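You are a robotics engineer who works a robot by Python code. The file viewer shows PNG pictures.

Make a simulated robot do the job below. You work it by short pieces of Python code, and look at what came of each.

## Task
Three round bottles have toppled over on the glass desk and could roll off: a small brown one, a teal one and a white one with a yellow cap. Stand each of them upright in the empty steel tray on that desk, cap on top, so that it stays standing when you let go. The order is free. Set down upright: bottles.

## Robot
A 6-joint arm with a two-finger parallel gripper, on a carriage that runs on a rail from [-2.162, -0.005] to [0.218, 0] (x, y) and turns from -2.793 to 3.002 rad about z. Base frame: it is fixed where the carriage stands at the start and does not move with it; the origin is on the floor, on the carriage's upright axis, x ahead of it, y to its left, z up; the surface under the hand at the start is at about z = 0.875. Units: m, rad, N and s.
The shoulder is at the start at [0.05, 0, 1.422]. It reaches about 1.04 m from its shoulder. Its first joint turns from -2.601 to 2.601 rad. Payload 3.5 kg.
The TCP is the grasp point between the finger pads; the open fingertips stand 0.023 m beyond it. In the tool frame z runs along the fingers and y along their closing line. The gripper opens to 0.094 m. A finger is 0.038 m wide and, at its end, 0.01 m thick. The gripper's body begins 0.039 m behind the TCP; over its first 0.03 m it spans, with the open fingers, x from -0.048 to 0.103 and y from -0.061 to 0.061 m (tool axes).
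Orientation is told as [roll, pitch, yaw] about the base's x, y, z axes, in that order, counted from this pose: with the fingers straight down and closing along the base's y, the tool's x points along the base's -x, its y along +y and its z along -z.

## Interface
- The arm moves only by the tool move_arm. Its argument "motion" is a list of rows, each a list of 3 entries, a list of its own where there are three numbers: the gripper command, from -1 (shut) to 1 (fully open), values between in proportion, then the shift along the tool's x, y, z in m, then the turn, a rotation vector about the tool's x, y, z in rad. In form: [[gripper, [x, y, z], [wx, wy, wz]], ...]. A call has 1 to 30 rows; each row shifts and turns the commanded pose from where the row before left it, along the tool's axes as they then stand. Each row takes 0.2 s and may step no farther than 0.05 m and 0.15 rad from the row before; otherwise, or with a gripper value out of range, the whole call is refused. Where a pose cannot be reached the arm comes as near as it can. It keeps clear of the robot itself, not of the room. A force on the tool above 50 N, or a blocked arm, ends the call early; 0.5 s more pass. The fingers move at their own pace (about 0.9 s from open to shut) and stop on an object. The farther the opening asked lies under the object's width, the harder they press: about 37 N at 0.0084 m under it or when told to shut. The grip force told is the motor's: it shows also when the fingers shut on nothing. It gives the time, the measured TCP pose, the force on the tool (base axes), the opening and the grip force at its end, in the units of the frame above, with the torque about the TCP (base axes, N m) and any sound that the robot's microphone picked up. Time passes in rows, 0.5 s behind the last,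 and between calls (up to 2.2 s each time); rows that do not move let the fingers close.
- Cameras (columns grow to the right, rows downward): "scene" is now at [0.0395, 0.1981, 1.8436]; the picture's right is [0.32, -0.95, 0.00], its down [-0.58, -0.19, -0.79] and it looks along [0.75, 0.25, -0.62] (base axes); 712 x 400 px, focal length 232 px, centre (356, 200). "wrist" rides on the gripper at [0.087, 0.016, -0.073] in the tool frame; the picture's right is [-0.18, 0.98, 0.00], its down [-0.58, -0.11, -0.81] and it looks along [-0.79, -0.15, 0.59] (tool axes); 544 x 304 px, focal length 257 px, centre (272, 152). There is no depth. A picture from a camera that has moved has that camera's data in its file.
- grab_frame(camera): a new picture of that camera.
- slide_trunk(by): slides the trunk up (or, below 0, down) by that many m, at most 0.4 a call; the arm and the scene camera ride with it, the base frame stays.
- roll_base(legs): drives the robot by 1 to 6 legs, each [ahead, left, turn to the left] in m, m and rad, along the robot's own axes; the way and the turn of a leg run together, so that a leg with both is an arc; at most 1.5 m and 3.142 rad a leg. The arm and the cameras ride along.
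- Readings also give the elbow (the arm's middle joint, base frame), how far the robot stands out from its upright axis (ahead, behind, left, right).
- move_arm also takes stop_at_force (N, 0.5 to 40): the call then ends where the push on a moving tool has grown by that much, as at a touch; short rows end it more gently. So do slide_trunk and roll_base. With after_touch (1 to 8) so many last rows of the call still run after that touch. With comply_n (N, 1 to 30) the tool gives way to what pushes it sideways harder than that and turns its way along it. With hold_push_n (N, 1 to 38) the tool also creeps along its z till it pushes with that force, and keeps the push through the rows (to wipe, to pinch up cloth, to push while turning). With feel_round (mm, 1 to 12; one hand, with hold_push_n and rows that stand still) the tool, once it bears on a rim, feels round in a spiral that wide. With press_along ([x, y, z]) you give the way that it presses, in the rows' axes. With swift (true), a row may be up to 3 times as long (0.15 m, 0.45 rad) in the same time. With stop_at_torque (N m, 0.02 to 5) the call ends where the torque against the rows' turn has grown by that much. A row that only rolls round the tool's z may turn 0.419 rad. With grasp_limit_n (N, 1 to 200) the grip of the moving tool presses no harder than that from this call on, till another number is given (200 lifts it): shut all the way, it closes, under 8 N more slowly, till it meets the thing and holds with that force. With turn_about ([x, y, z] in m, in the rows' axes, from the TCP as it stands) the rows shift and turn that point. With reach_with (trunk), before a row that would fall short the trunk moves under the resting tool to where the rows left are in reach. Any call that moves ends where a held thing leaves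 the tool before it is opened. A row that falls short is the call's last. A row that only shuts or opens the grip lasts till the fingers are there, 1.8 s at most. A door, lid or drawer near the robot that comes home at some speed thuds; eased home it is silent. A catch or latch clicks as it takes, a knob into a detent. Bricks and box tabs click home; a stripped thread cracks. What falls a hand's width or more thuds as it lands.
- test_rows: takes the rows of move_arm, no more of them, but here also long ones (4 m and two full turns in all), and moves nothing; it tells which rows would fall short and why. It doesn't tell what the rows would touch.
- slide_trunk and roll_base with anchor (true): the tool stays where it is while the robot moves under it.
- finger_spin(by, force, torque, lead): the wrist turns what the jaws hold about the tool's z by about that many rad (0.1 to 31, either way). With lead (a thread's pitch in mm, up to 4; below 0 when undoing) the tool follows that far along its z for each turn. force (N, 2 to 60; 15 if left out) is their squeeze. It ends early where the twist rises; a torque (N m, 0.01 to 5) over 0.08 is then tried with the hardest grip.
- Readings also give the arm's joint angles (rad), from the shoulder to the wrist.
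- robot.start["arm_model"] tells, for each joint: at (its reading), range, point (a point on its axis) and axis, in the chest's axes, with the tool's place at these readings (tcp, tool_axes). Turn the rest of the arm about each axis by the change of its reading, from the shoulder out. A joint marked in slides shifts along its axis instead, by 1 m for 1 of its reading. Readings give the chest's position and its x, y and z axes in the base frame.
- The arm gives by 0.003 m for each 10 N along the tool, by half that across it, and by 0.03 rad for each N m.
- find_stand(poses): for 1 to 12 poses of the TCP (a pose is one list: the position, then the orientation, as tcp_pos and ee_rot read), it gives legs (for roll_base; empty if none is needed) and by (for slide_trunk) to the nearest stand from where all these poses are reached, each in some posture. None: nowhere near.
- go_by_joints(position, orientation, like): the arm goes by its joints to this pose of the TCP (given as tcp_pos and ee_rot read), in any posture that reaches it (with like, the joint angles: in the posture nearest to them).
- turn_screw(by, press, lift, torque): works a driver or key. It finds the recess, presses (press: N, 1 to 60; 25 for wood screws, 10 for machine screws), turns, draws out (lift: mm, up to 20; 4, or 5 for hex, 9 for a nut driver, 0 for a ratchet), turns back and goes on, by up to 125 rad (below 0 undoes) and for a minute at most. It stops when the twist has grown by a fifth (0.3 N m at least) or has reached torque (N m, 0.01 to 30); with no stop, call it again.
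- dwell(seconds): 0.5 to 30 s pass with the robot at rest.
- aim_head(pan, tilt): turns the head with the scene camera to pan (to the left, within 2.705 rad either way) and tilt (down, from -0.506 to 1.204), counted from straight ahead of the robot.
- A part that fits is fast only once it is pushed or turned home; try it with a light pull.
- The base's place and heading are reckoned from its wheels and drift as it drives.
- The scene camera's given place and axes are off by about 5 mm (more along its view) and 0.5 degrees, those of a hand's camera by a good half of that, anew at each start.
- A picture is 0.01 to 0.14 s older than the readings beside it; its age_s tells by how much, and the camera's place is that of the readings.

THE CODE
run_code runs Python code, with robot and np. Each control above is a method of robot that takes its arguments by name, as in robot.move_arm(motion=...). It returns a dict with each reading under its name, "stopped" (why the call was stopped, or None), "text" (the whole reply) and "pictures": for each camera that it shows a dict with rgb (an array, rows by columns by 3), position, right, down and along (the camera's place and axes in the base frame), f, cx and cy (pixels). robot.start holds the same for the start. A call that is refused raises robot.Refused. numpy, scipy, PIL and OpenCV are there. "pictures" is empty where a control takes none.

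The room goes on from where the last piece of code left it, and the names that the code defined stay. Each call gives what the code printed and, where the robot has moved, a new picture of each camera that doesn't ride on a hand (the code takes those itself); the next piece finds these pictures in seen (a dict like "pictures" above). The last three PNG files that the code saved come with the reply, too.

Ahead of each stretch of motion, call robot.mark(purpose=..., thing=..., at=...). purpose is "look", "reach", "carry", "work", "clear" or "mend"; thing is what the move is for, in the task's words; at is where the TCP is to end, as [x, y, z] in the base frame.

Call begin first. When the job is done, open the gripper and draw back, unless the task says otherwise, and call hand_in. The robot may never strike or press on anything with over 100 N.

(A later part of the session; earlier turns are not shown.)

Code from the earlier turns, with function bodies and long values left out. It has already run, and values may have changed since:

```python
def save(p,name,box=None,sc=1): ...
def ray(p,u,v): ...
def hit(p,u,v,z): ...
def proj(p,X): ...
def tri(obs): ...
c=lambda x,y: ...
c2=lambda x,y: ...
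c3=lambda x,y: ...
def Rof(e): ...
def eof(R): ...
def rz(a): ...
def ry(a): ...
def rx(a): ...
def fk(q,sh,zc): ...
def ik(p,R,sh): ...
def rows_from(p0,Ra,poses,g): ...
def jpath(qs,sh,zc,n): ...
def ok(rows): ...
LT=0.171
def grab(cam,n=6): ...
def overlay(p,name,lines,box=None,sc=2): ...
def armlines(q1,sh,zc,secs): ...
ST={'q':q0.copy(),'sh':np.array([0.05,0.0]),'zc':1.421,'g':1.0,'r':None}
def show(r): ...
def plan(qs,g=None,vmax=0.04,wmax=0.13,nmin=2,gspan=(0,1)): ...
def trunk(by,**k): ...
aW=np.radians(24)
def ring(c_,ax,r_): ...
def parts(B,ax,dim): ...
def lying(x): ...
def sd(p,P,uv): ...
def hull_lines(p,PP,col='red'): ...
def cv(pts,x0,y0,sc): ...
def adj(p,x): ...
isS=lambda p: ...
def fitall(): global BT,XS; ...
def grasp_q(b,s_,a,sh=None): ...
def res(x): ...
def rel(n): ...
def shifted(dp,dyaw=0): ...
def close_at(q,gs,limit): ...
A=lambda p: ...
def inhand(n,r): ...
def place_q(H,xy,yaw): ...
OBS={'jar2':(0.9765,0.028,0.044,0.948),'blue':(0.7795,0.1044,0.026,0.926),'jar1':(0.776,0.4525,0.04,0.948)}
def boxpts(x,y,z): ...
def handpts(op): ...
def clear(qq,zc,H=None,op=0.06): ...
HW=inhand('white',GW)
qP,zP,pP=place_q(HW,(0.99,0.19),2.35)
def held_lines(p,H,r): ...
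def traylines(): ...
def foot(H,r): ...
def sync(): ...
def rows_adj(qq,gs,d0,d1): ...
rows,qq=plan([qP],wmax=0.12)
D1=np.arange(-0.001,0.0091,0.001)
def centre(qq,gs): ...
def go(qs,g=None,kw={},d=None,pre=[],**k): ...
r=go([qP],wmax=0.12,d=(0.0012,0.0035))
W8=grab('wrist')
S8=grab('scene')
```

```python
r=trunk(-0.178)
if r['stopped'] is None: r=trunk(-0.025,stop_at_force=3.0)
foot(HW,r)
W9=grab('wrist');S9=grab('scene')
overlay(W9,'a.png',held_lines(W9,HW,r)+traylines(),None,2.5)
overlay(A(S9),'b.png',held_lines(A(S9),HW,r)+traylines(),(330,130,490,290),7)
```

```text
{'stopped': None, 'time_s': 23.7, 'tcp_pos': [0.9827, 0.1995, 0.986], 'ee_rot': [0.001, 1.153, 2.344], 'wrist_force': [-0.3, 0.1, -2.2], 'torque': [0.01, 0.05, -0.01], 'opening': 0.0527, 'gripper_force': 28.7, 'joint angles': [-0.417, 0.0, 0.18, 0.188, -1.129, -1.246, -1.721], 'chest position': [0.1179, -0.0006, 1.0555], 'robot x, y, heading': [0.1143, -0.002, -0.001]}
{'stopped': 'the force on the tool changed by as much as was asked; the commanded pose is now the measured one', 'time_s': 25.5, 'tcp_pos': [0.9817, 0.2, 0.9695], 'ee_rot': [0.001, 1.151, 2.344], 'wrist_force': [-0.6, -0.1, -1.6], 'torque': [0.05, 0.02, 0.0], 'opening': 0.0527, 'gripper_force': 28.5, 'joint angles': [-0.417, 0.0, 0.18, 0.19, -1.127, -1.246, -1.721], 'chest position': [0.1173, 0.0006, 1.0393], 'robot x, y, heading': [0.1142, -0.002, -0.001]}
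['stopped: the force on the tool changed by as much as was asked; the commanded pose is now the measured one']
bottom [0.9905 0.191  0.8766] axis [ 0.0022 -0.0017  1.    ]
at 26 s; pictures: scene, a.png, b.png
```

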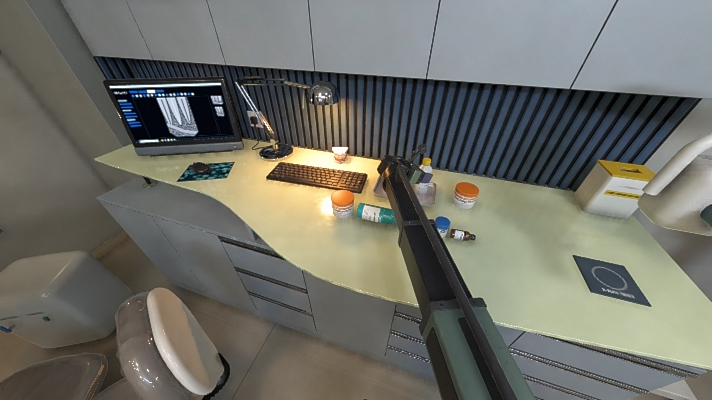

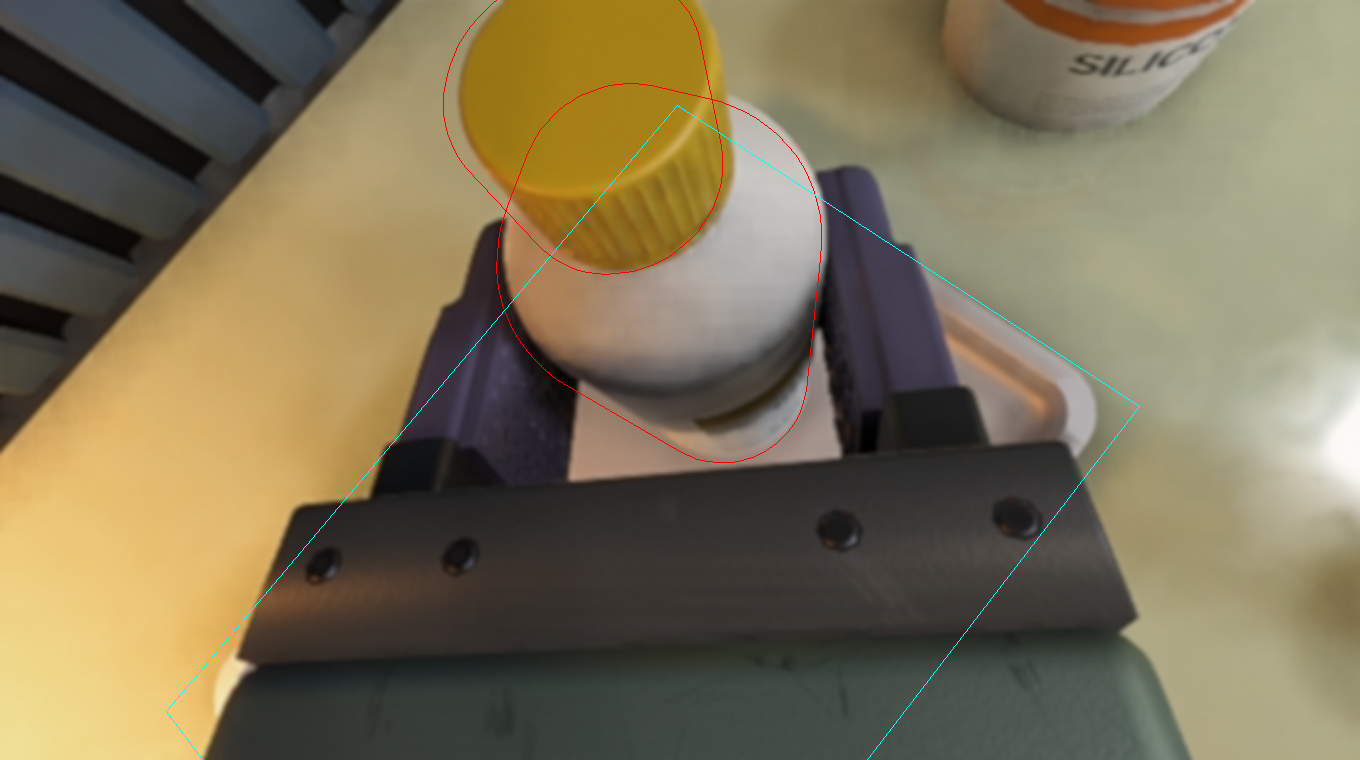

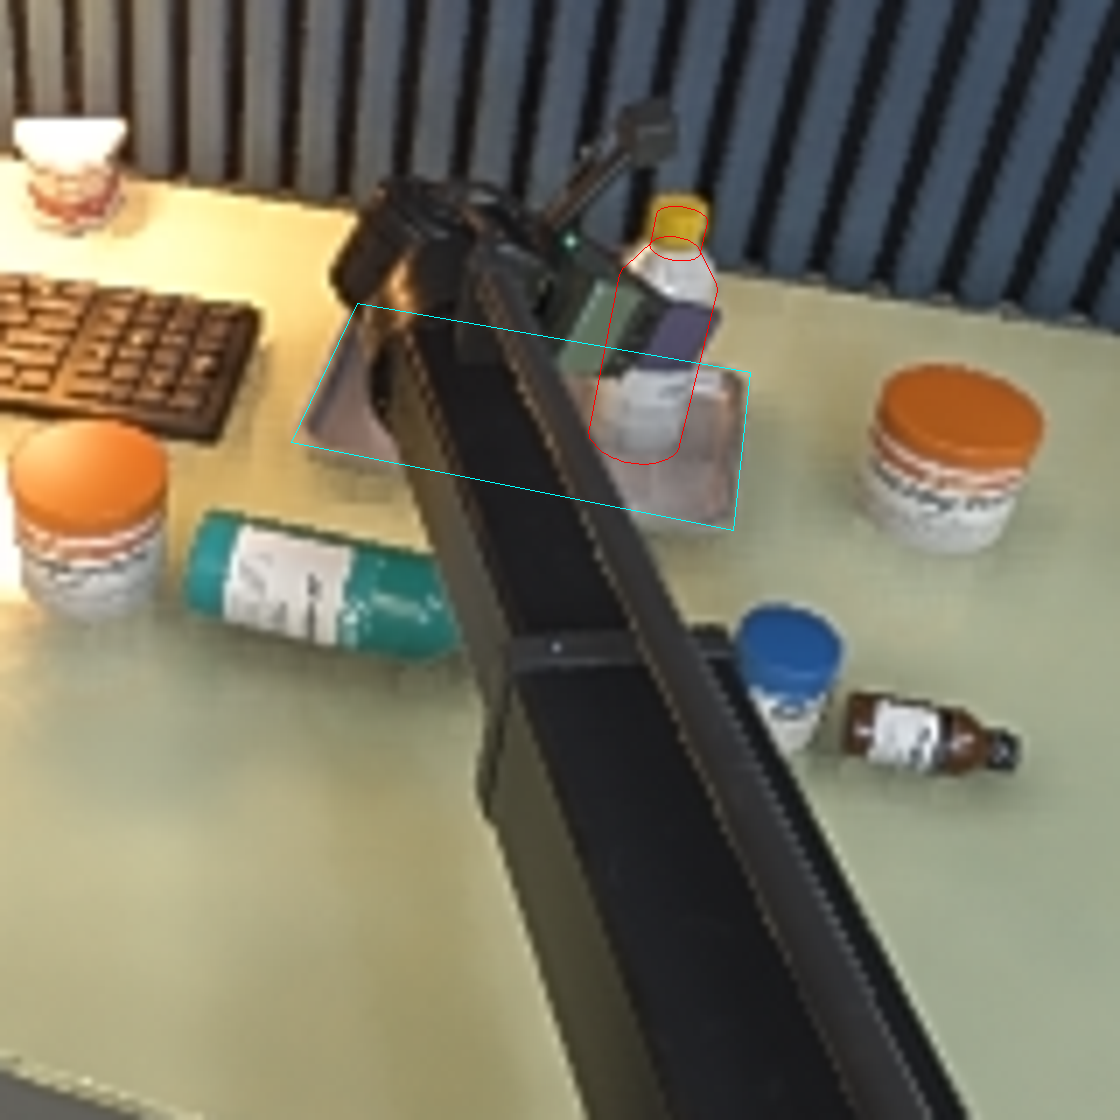

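```python
robot.mark(purpose='clear',thing='white bottle with the yellow cap',at=[0.982,0.2,1.09])
r=robot.move_arm(motion=[[0.3,[0,0,0],[0,0,0]],[1,[0,0,0],[0,0,0]]]);show(r);ST['g']=1
W10=grab('wrist');save(W10,'a.png',None,2)
if r['stopped'] is None and r['opening']>0.09: r=trunk(0.12)
sync()
W11=grab('wrist');S11=grab('scene');save(W11,'b.png',None,2);save(S11,'c.png',(330,130,490,290),6)
OBS['white']=(0.99,0.191,0.028,1.027)
for i,y in enumerate(np.linspace(0.25,0.38,6)): OBS['t%d'%i]=(0.77,y,0.028,0.934)
qT,pT=grasp_q(BT['teal'],0.099,aW);print(qT,pT)
print(clear(np.linspace(ST['q'],qT,60),ST['zc'],None,0.094))
```

```text
{'stopped': None, 'time_s': 27.5, 'tcp_pos': [0.982, 0.2, 0.9694], 'ee_rot': [0.003, 1.148, 2.348], 'wrist_force': [0.5, 0.4, 0.0], 'torque': [0.0, 0.02, 0.01], 'opening': 0.094, 'gripper_force': 0.0, 'joint angles': [-0.417, 0.0, 0.182, 0.19, -1.126, -1.246, -1.723], 'chest position': [0.1173, 0.0006, 1.0394], 'robot x, y, heading': [0.1143, -0.002, -0.001]}
['mean force: [-0.03, -0.21, -0.46]', "joints allow a turn about the tool's z of: [4.712, -1.222]"]
{'stopped': None, 'time_s': 29.4, 'tcp_pos': [0.9819, 0.1987, 1.09], 'ee_rot': [0.002, 1.155, 2.347], 'wrist_force': [0.5, -1.2, 0.2], 'torque': [0.01, -0.01, -0.01], 'opening': 0.094, 'gripper_force': 0.1, 'joint angles': [-0.417, 0.0, 0.182, 0.19, -1.129, -1.246, -1.723], 'chest position': [0.1185, -0.0002, 1.16], 'robot x, y, heading': [0.1143, -0.002, -0.001]}
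[-0.3553  0.6432  0.3962 -1.4311 -1.2496] [0.7706 0.2933 0.905 ]
({'jar2': 0.122, 'blue': 0.084, 'jar1': 0.107, 'white': 0.0, 't0': 0.022, 't1': 0.023, 't2': 0.026, 't3': 0.036, 't4': 0.05, 't5': 0.068, 'desk': 0.079}, 1.221)
at 29 s; pictures: scene, a.png, b.png, c.png
```

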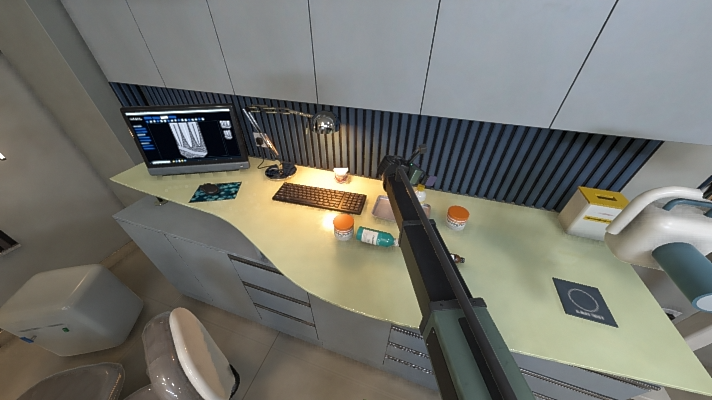

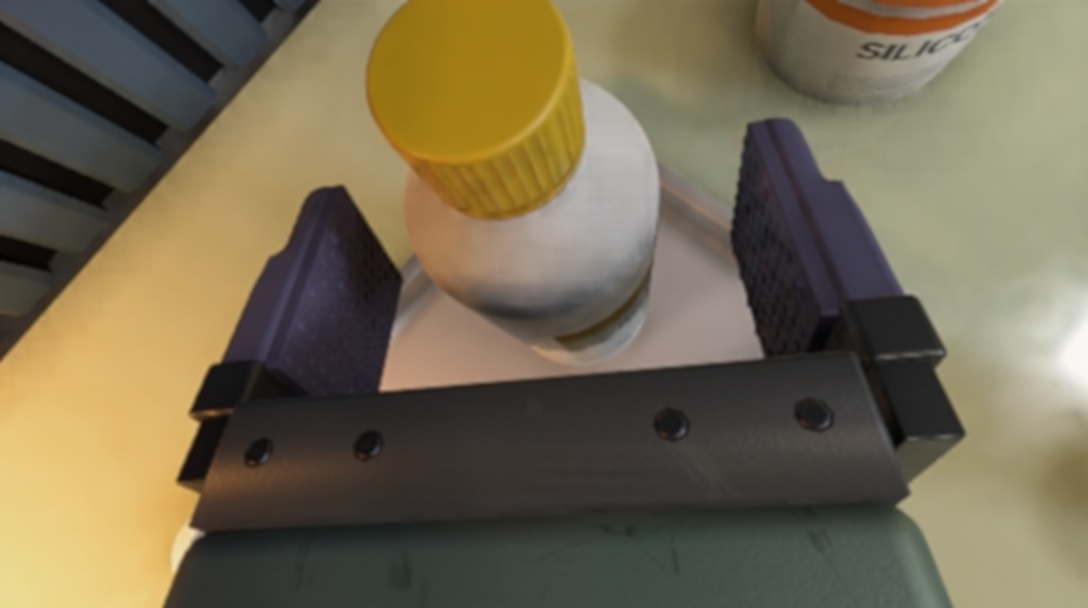

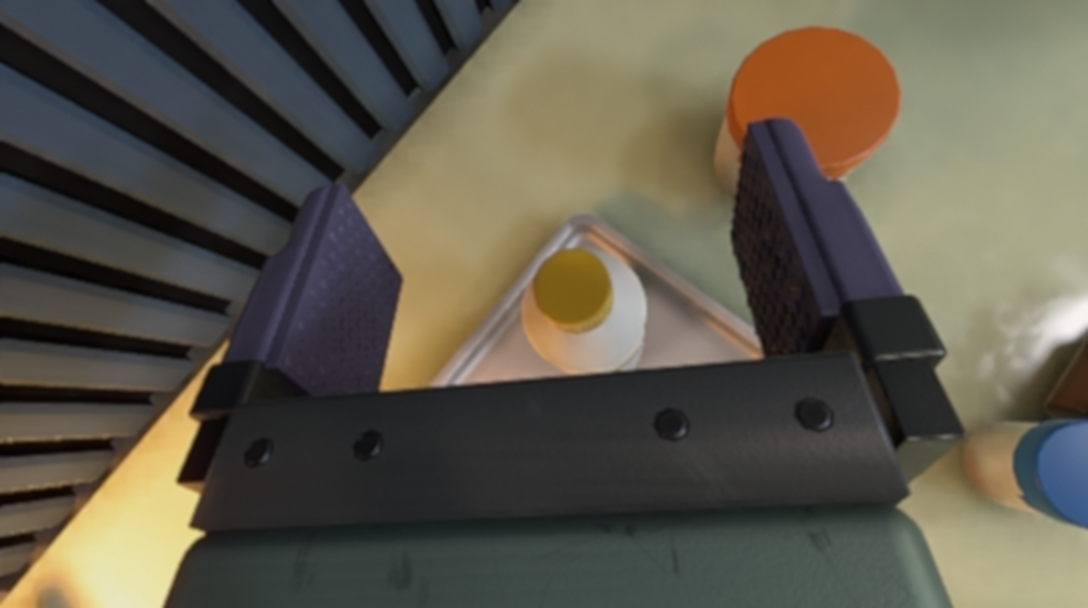

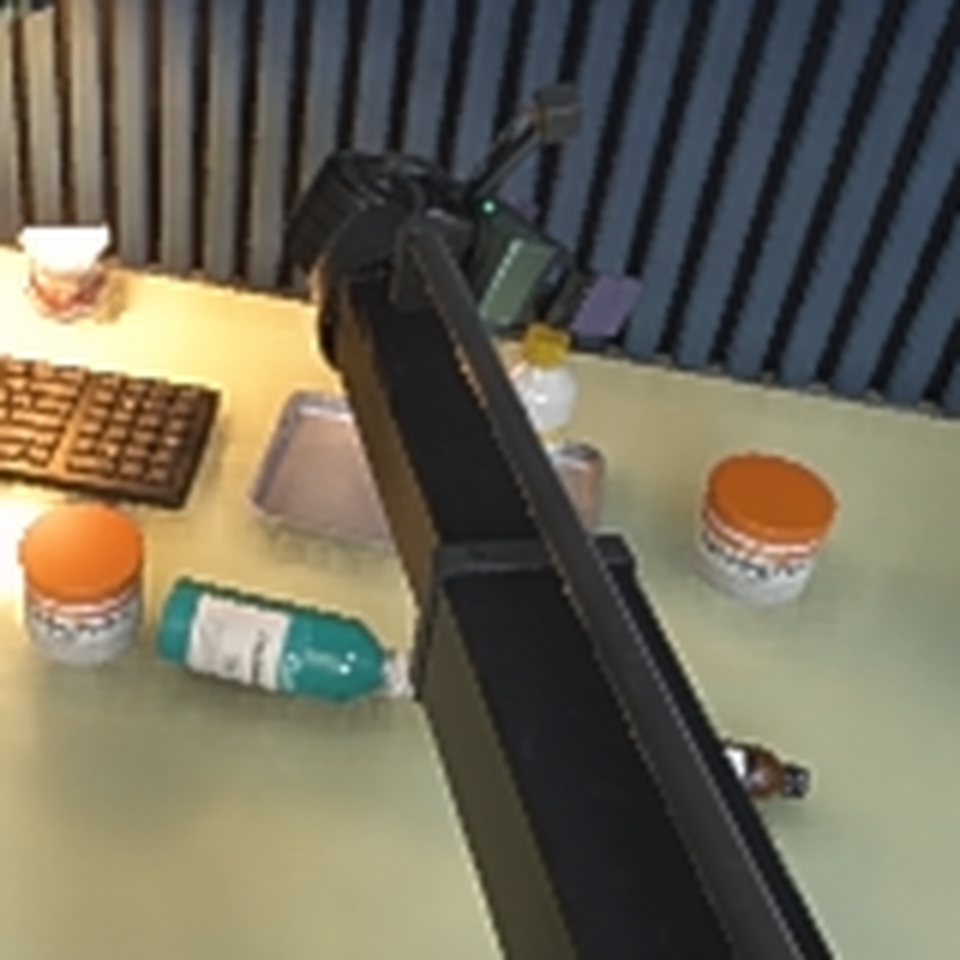

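```python
for f,rad in ((0.2,0.68),(0.25,0.66),(0.15,0.68),(0.15,0.66)):
    mid=ST['q']*(1-f)+qT*f;mid[1]=rad
    qq=plan([mid,qT],vmax=0.01,wmax=0.03)[1]
    print(f,rad,clear(qq,ST['zc'],None,0.094),qq[:,1].min(),len(plan([mid,qT])[0]))
def blend(qa,qb,pw,n=8):
    # each joint follows its own timing curve: pw>0 early, pw<0 late
    out=[]
    for t in np.linspace(0,1,n+1)[1:]:
        w=np.array([1-(1-t)**p_ if p_>0 else t**(-p_) for p_ in pw]);out.append(qa+(qb-qa)*w)
    return out
for pw in ([-2,3,-1.5,2,1],[-2,3,-2,2,1],[-2,4,-1.5,1,1]):
    via=blend(ST['q'],qT,pw);qq=plan(via,vmax=0.01,wmax=0.03)[1]
    print(pw,clear(qq,ST['zc'],None,0.094),len(plan(via)[0]))
print(clear([ST['q']],ST['zc'],None,0.094))
```

```text
0.2 0.68 ({'jar2': 0.129, 'blue': 0.055, 'jar1': 0.107, 'white': 0.013, 't0': 0.04, 't1': 0.041, 't2': 0.046, 't3': 0.053, 't4': 0.062, 't5': 0.074, 'desk': 0.079}, 1.221) 0.5960469573885194 16
0.25 0.66 ({'jar2': 0.129, 'blue': 0.056, 'jar1': 0.107, 'white': 0.014, 't0': 0.04, 't1': 0.041, 't2': 0.046, 't3': 0.053, 't4': 0.062, 't5': 0.074, 'desk': 0.079}, 1.221) 0.5932509458182504 16
0.15 0.68 ({'jar2': 0.131, 'blue': 0.056, 'jar1': 0.107, 'white': 0.017, 't0': 0.039, 't1': 0.041, 't2': 0.046, 't3': 0.053, 't4': 0.062, 't5': 0.074, 'desk': 0.079}, 1.221) 0.5794440553133868 17
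0.15 0.66 ({'jar2': 0.133, 'blue': 0.06, 'jar1': 0.107, 'white': 0.021, 't0': 0.039, 't1': 0.04, 't2': 0.046, 't3': 0.053, 't4': 0.062, 't5': 0.074, 'desk': 0.079}, 1.221) 0.5663982583569926 17
[-2, 3, -1.5, 2, 1] ({'jar2': 0.134, 'blue': 0.058, 'jar1': 0.107, 'white': 0.017, 't0': 0.024, 't1': 0.027, 't2': 0.034, 't3': 0.045, 't4': 0.059, 't5': 0.074, 'desk': 0.08}, 1.221) 17
[-2, 3, -2, 2, 1] ({'jar2': 0.137, 'blue': 0.056, 'jar1': 0.107, 'white': 0.026, 't0': 0.024, 't1': 0.028, 't2': 0.035, 't3': 0.046, 't4': 0.059, 't5': 0.074, 'desk': 0.08}, 1.222) 17
[-2, 4, -1.5, 1, 1] ({'jar2': 0.135, 'blue': 0.058, 'jar1': 0.107, 'white': 0.022, 't0': 0.023, 't1': 0.026, 't2': 0.033, 't3': 0.043, 't4': 0.057, 't5': 0.073, 'desk': 0.08}, 1.221) 17
({'jar2': 0.141, 'blue': 0.187, 'jar1': 0.228, 'white': 0.041, 't0': 0.166, 't1': 0.17, 't2': 0.176, 't3': 0.186, 't4': 0.198, 't5': 0.21, 'desk': 0.185}, 1.221)
at 29 s; pictures: none, as the robot has not moved
```

```python
robot.mark(purpose='reach',thing='teal bottle',at=[float(pT[0]),float(pT[1]),0.915])
r=go(blend(ST['q'],qT,[-2,3,-2,2,1]))
W12=grab('wrist');S12=grab('scene')
overlay(W12,'a.png',hull_lines(W12,lying(BT['teal'])),(170,0,390,190),6)
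rel('teal')
```

```text
window 19 [ 0.0003 -0.0009]
{'stopped': None, 'time_s': 33.1, 'tcp_pos': [0.7718, 0.2914, 1.0022], 'ee_rot': [0.0, -0.418, 1.574], 'wrist_force': [-0.1, -0.8, -0.4], 'torque': [0.0, 0.0, -0.02], 'opening': 0.094, 'gripper_force': 0.1, 'joint angles': [-0.353, 0.0, 0.117, 0.126, 0.396, -1.431, -1.25], 'chest position': [0.1185, -0.0002, 1.1595], 'robot x, y, heading': [0.1143, -0.002, -0.001]}
["joints allow a turn about the tool's z of: [4.189, -1.745]"]
along 0.10091037883392451 lateral 0.0011641047795553957 up 0.09717981500368711 axis in tool [ 0.9139 -0.0028 -0.4059]
at 33 s; pictures: scene, a.png
```

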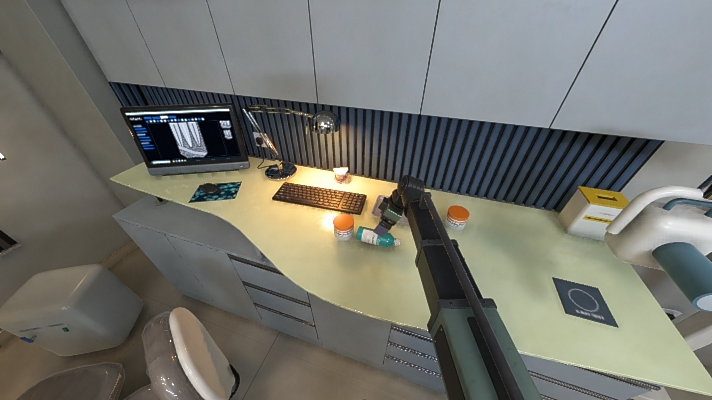

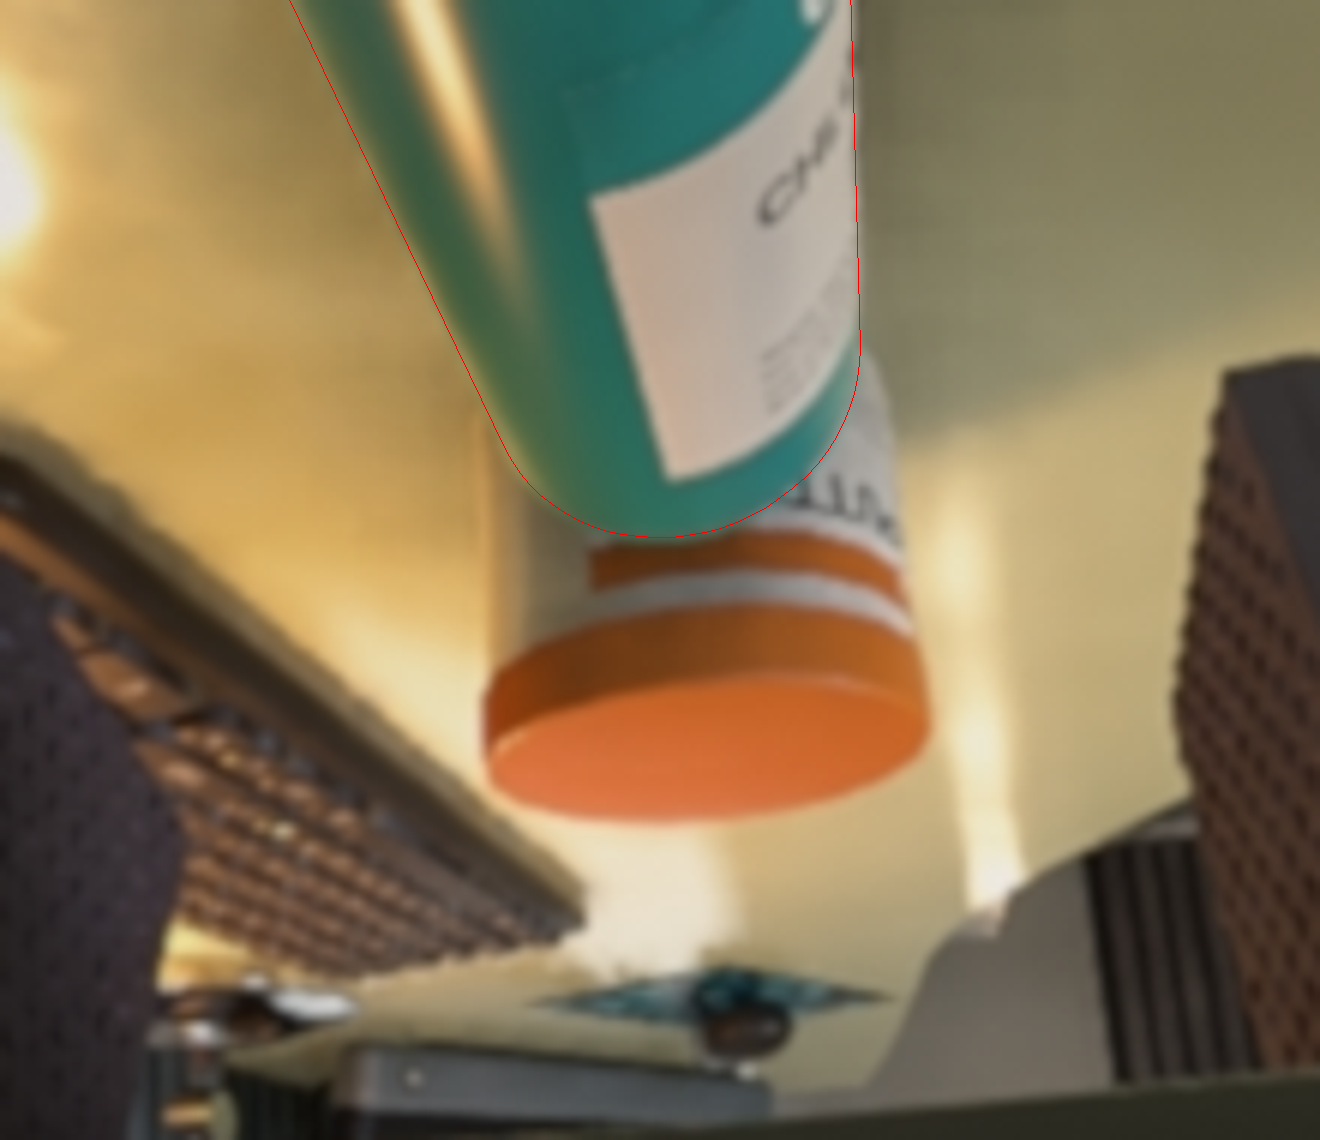

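```python
r=trunk(-0.087)
W13=grab('wrist');overlay(W13,'a.png',hull_lines(W13,lying(BT['teal'])),(140,0,400,200),4)
if r['stopped'] is None and abs(r['wrist_force'][2])<3:
    r=robot.move_arm(motion=[[0.4,[0,0,0],[0,0,0]],[-1,[0,0,0],[0,0,0]]],grasp_limit_n=37);show(r);ST['g']=-1;sync()
GT=r;HT=inhand('teal',GT);print(HT);rel('teal')
W14=grab('wrist');overlay(W14,'b.png',held_lines(W14,HT,r),(140,0,400,200),4)
for i in range(6): OBS.pop('t%d'%i)
for yaw in (2.35,2.6):
  qP,zP,pP=place_q(HT,(0.99,0.319),yaw);print(qP,zP,pP)
  for lift in (0.11,0.13,0.15):
    print(lift,clear(np.linspace(ST['q'],qP,60),ST['zc']+lift,HT))
    print('   via',clear(plan(blend(ST['q'],qP,[1.5,1,1,1,1]),vmax=0.01,wmax=0.03)[1],ST['zc']+lift,HT))
```

```text
{'stopped': None, 'time_s': 34.6, 'tcp_pos': [0.7716, 0.293, 0.9152], 'ee_rot': [-0.002, -0.418, 1.576], 'wrist_force': [0.3, 0.6, 0.1], 'torque': [-0.01, 0.03, 0.04], 'opening': 0.094, 'gripper_force': 0.0, 'joint angles': [-0.353, 0.0, 0.117, 0.126, 0.396, -1.431, -1.251], 'chest position': [0.1189, -0.0003, 1.0716], 'robot x, y, heading': [0.1143, -0.002, -0.001]}
{'stopped': None, 'time_s': 36.2, 'tcp_pos': [0.7716, 0.293, 0.9152], 'ee_rot': [0.0, -0.418, 1.576], 'wrist_force': [-0.8, 0.9, -0.1], 'torque': [-0.02, 0.0, 0.03], 'opening': 0.0548, 'gripper_force': 36.7, 'joint angles': [-0.353, 0.0, 0.117, 0.126, 0.396, -1.431, -1.251], 'chest position': [0.1189, -0.0002, 1.0717], 'robot x, y, heading': [0.1143, -0.002, -0.001]}
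['mean force: [-0.17, 0.1, 0.22]', "joints allow a turn about the tool's z of: [4.189, -1.745]"]
(array([-0.0866,  0.    ,  0.0496]), array([ 0.9139,  0.    , -0.4059]), array([0.0279, 0.1206, 0.1464, 0.1661, 0.0148]))
along 0.09930920760535093 lateral 0.0009737086220622462 up 0.010179815003687143 axis in tool [ 0.9139 -0.0008 -0.4059]
[-0.5553  0.8297 -1.1433 -1.3665 -1.663 ] 1.0477230223398009 [0.9828 0.3262 0.9783]
0.11 ({'jar2': 0.169, 'blue': 0.107, 'jar1': 0.037, 'white': 0.051, 'desk': 0.052}, 1.243)
   via ({'jar2': 0.177, 'blue': 0.107, 'jar1': 0.031, 'white': 0.068, 'desk': 0.052}, 1.243)
0.13 ({'jar2': 0.181, 'blue': 0.124, 'jar1': 0.049, 'white': 0.06, 'desk': 0.072}, 1.263)
   via ({'jar2': 0.187, 'blue': 0.125, 'jar1': 0.041, 'white': 0.072, 'desk': 0.072}, 1.263)
0.15 ({'jar2': 0.194, 'blue': 0.143, 'jar1': 0.063, 'white': 0.07, 'desk': 0.092}, 1.283)
   via ({'jar2': 0.199, 'blue': 0.143, 'jar1': 0.055, 'white': 0.077, 'desk': 0.092}, 1.283)
[-0.5374  0.7908 -1.104  -1.1246 -1.7849] 1.0477230223398009 [0.9813 0.3242 0.9783]
0.11 ({'jar2': 0.17, 'blue': 0.107, 'jar1': 0.038, 'white': 0.05, 'desk': 0.057}, 1.243)
   via ({'jar2': 0.176, 'blue': 0.107, 'jar1': 0.033, 'white': 0.069, 'desk': 0.057}, 1.243)
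0.13 ({'jar2': 0.181, 'blue': 0.124, 'jar1': 0.05, 'white': 0.059, 'desk': 0.077}, 1.263)
   via ({'jar2': 0.187, 'blue': 0.125, 'jar1': 0.044, 'white': 0.072, 'desk': 0.077}, 1.263)
0.15 ({'jar2': 0.194, 'blue': 0.143, 'jar1': 0.065, 'white': 0.07, 'desk': 0.097}, 1.283)
   via ({'jar2': 0.198, 'blue': 0.143, 'jar1': 0.058, 'white': 0.077, 'desk': 0.097}, 1.283)
at 36 s; pictures: scene, a.png, b.png
```

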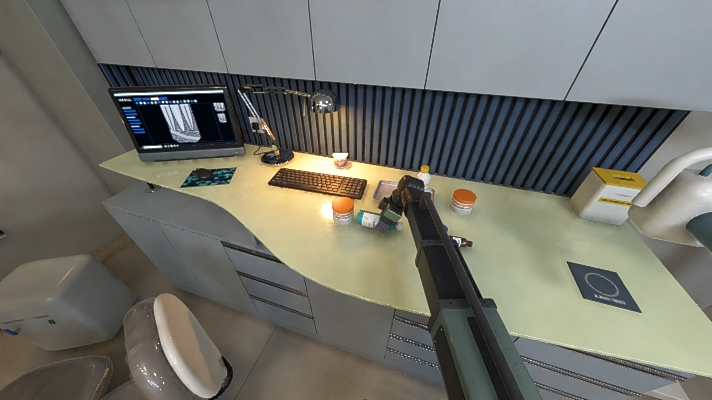

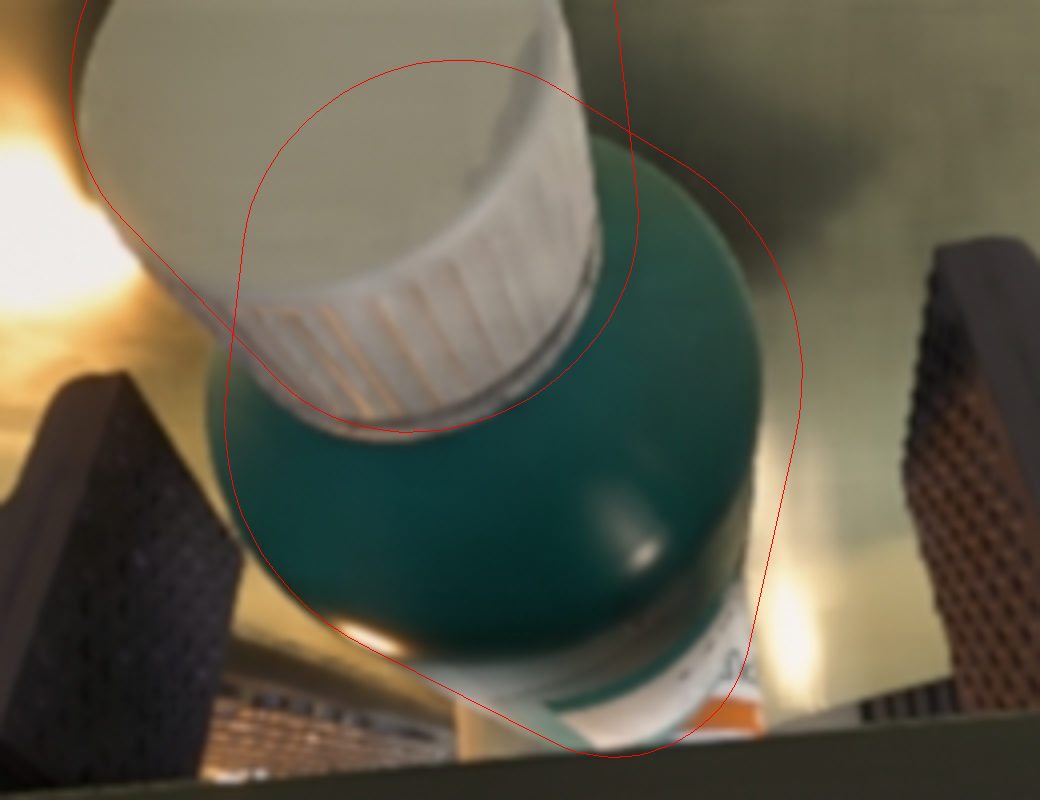

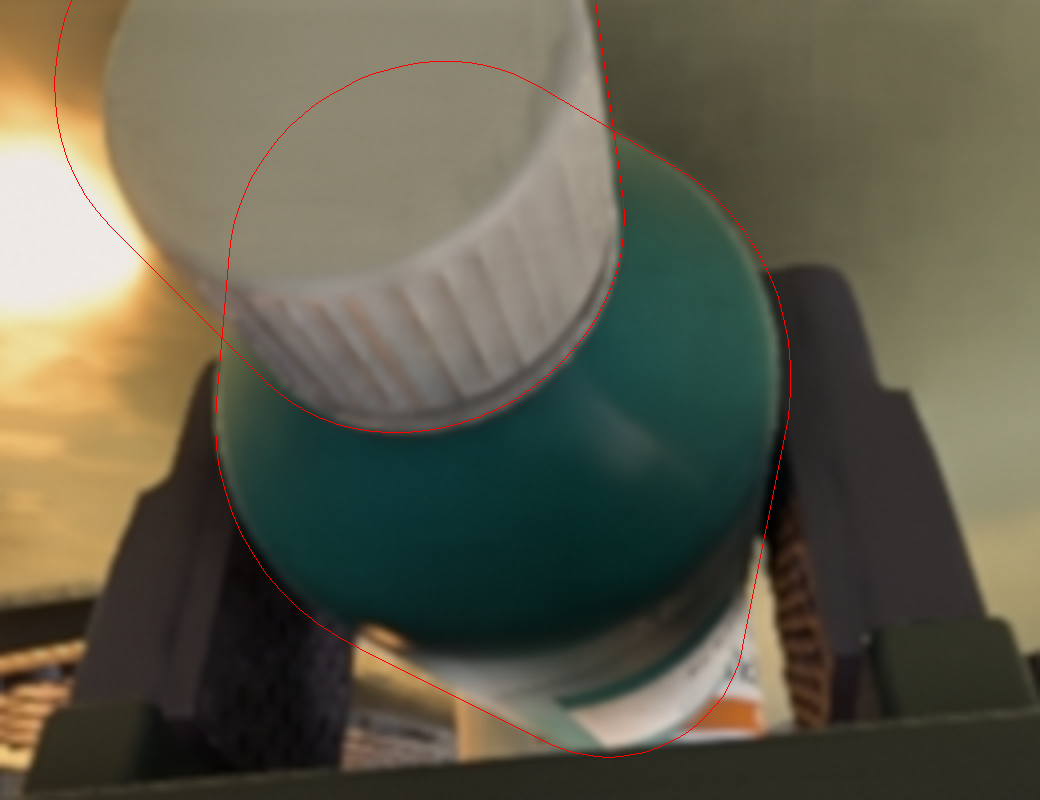

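```python
qP,zP,pP=place_q(HT,(0.99,0.319),2.35)
robot.mark(purpose='carry',thing='teal bottle',at=pP.tolist())
r=trunk(0.13);sync()
W15=grab('wrist');overlay(W15,'a.png',held_lines(W15,HT,r),(140,0,400,200),4)
```

```text
{'stopped': None, 'time_s': 38.2, 'tcp_pos': [0.7712, 0.2913, 1.0451], 'ee_rot': [-0.001, -0.417, 1.576], 'wrist_force': [0.9, 0.6, -3.4], 'torque': [-0.06, 0.02, 0.01], 'opening': 0.0548, 'gripper_force': 36.7, 'joint angles': [-0.353, 0.0, 0.119, 0.126, 0.394, -1.431, -1.25], 'chest position': [0.118, -0.0005, 1.2023], 'robot x, y, heading': [0.1143, -0.002, -0.001]}
at 38 s; pictures: scene, a.png
```

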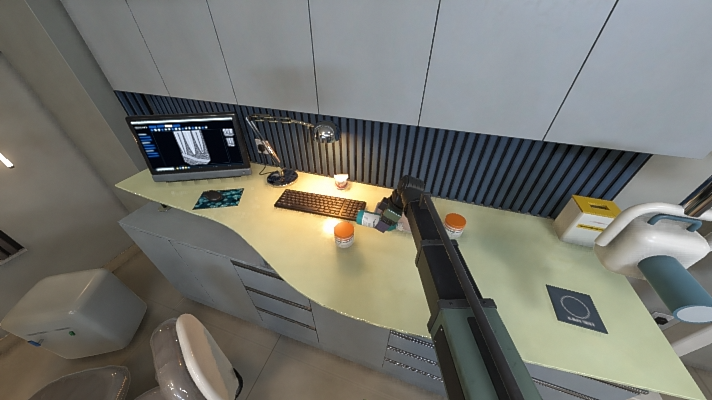

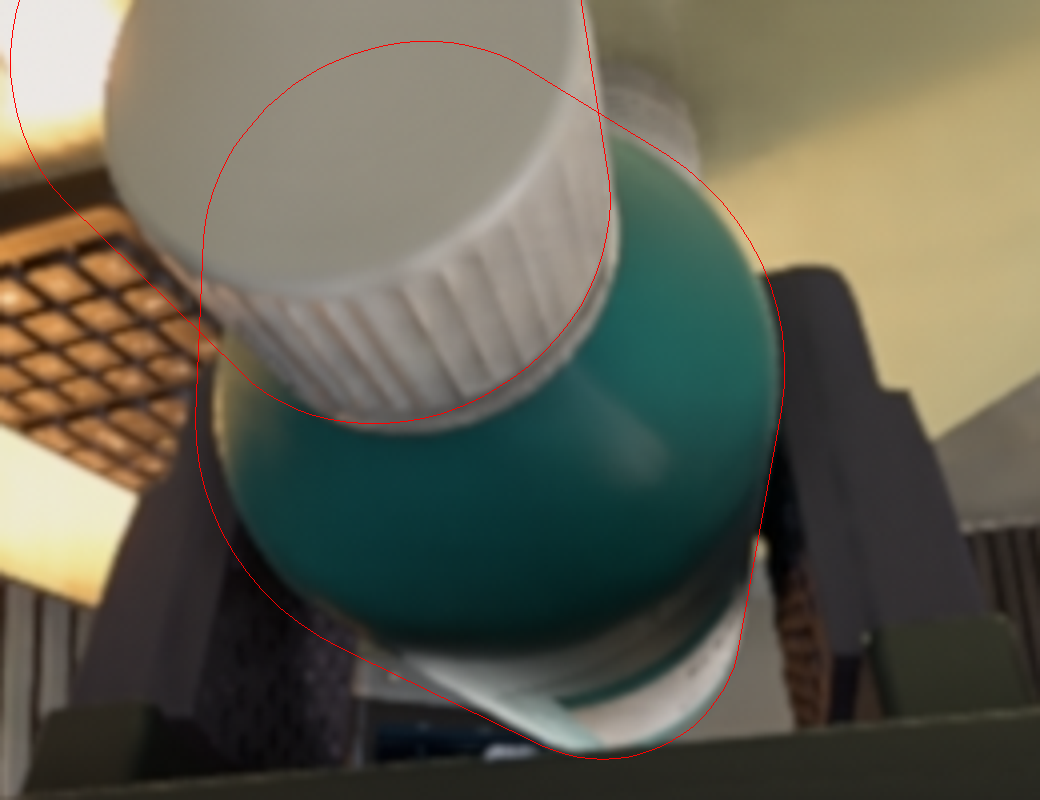

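```python
r=go(blend(ST['q'],qP,[1.2,1,1,1,1]),wmax=0.12)
W16=grab('wrist');S16=grab('scene')
overlay(W16,'a.png',held_lines(W16,HT,r)+traylines()+foot(HT,r),None,2.5)
overlay(A(S16),'b.png',held_lines(A(S16),HT,r)+traylines()+foot(HT,r),(320,130,480,290),7)
```

```text
window 25 [ 0.0003 -0.0011]
{'stopped': None, 'time_s': 42.0, 'tcp_pos': [0.983, 0.3268, 1.132], 'ee_rot': [-0.007, 1.147, 2.343], 'wrist_force': [0.2, 0.0, -3.1], 'torque': [0.05, -0.01, 0.0], 'opening': 0.0548, 'gripper_force': 36.6, 'joint angles': [-0.557, 0.0, 0.211, 0.218, -1.138, -1.365, -1.662], 'chest position': [0.1181, -0.0005, 1.2026], 'robot x, y, heading': [0.1143, -0.002, -0.001]}
["joints allow a turn about the tool's z of: [4.538, -1.222]"]
bottom [0.9899 0.3202 1.0326] axis [ 0.002  -0.0061  1.    ]
bottom [0.9899 0.3202 1.0326] axis [ 0.002  -0.0061  1.    ]
at 42 s; pictures: scene, a.png, b.png
```

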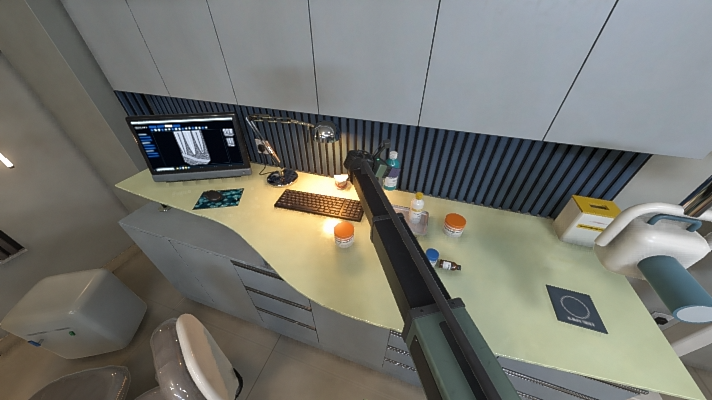

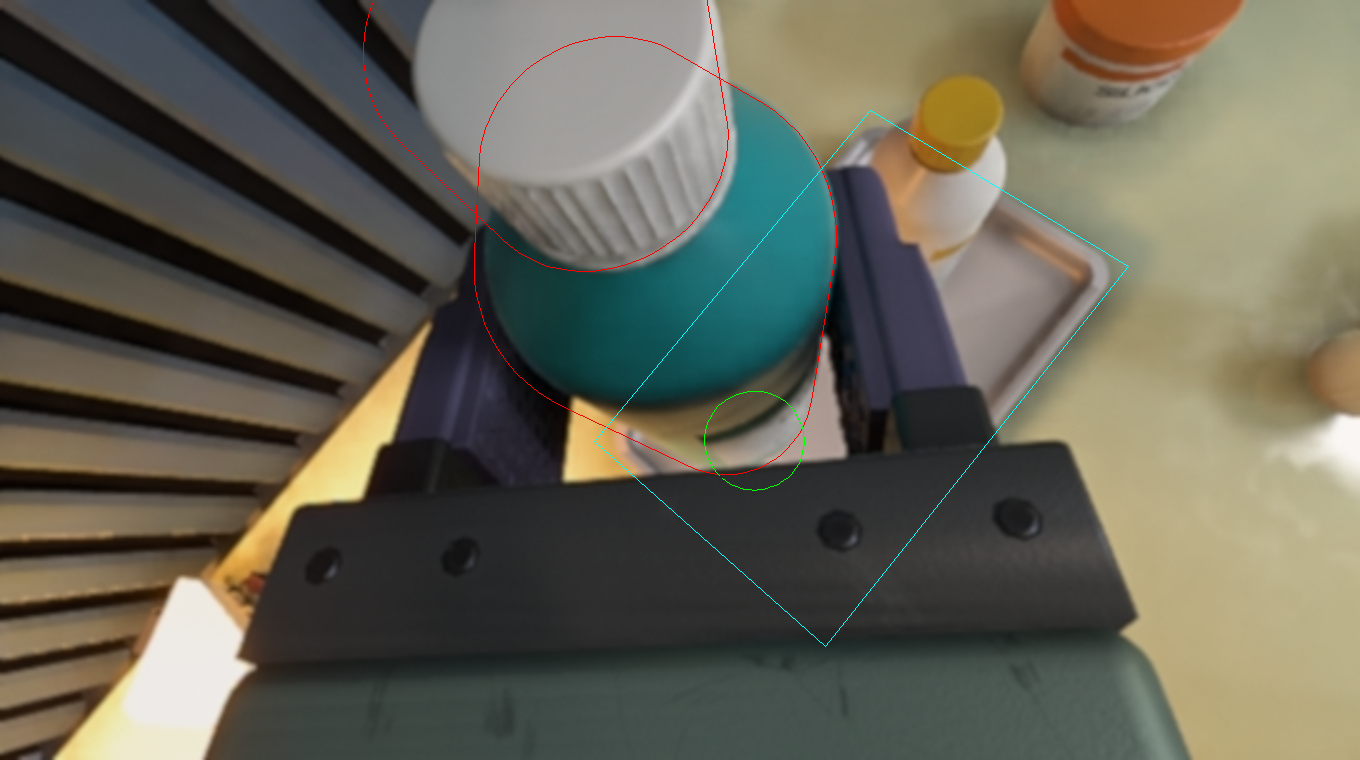

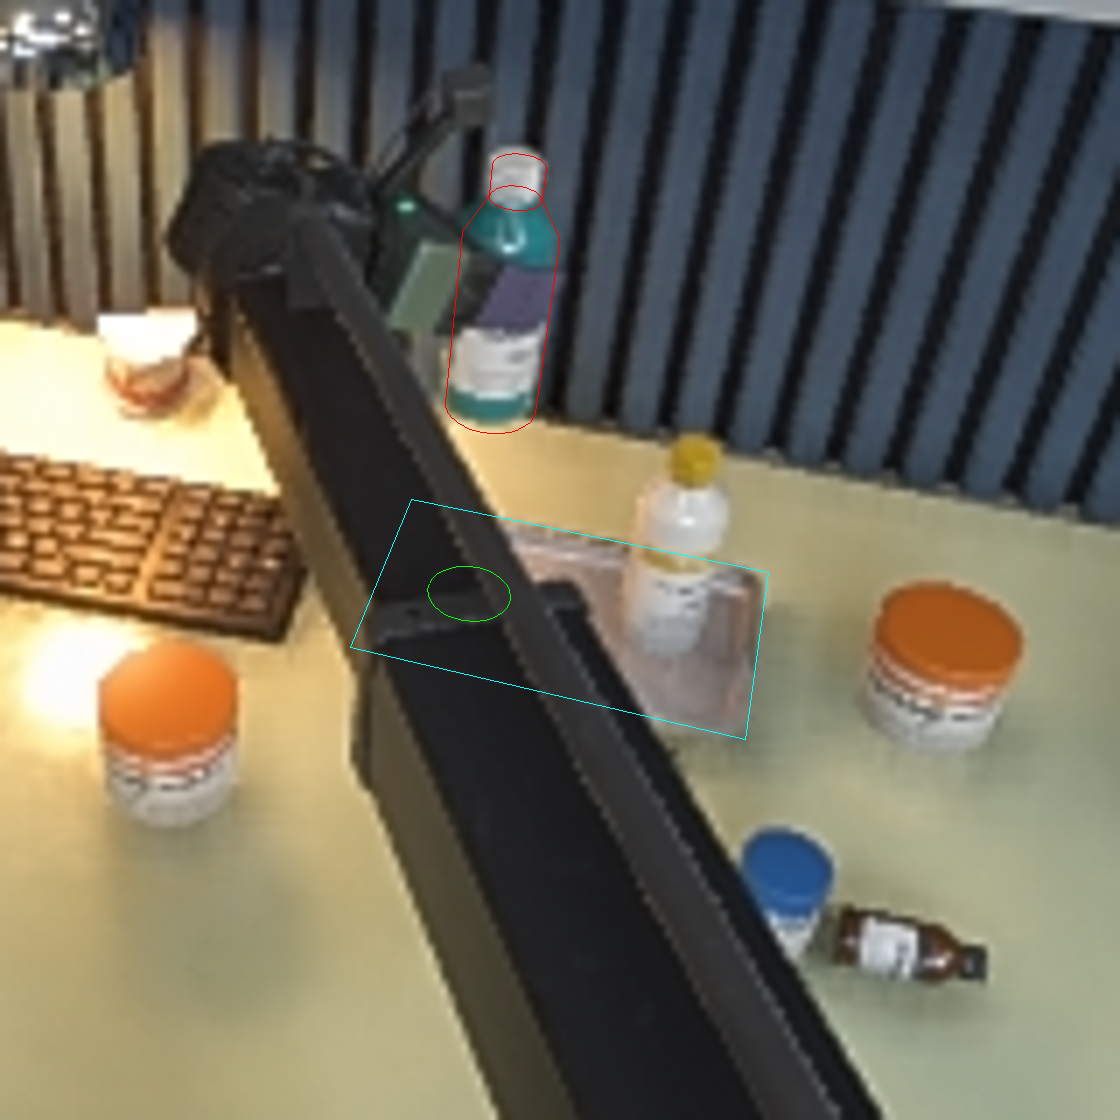

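```python
r=trunk(-0.145)
if r['stopped'] is None: r=trunk(-0.022,stop_at_force=3.0)
foot(HT,r)
W17=grab('wrist');S17=grab('scene')
overlay(W17,'a.png',traylines(),None,2.5)
overlay(A(S17),'b.png',held_lines(A(S17),HT,r)+traylines(),(320,130,480,290),7)
```

```text
{'stopped': None, 'time_s': 44.1, 'tcp_pos': [0.9805, 0.3266, 0.9873], 'ee_rot': [-0.009, 1.148, 2.342], 'wrist_force': [0.2, 0.2, -3.7], 'torque': [0.03, 0.02, 0.02], 'opening': 0.0548, 'gripper_force': 36.5, 'joint angles': [-0.557, 0.0, 0.211, 0.218, -1.14, -1.365, -1.662], 'chest position': [0.1166, -0.0007, 1.0578], 'robot x, y, heading': [0.1143, -0.002, -0.001]}
{'stopped': 'the force on the tool changed by as much as was asked; the commanded pose is now the measured one', 'time_s': 45.6, 'tcp_pos': [0.9814, 0.3261, 0.9774], 'ee_rot': [-0.009, 1.148, 2.342], 'wrist_force': [-0.2, -0.6, -4.0], 'torque': [0.03, 0.05, -0.01], 'opening': 0.0548, 'gripper_force': 36.2, 'joint angles': [-0.557, 0.0, 0.211, 0.218, -1.138, -1.365, -1.662], 'chest position': [0.1171, -0.001, 1.0474], 'robot x, y, heading': [0.1143, -0.002, -0.001]}
['stopped: the force on the tool changed by as much as was asked; the commanded pose is now the measured one']
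bottom [0.9885 0.3195 0.878 ] axis [ 0.0007 -0.006   1.    ]
at 46 s; pictures: scene, a.png, b.png
```

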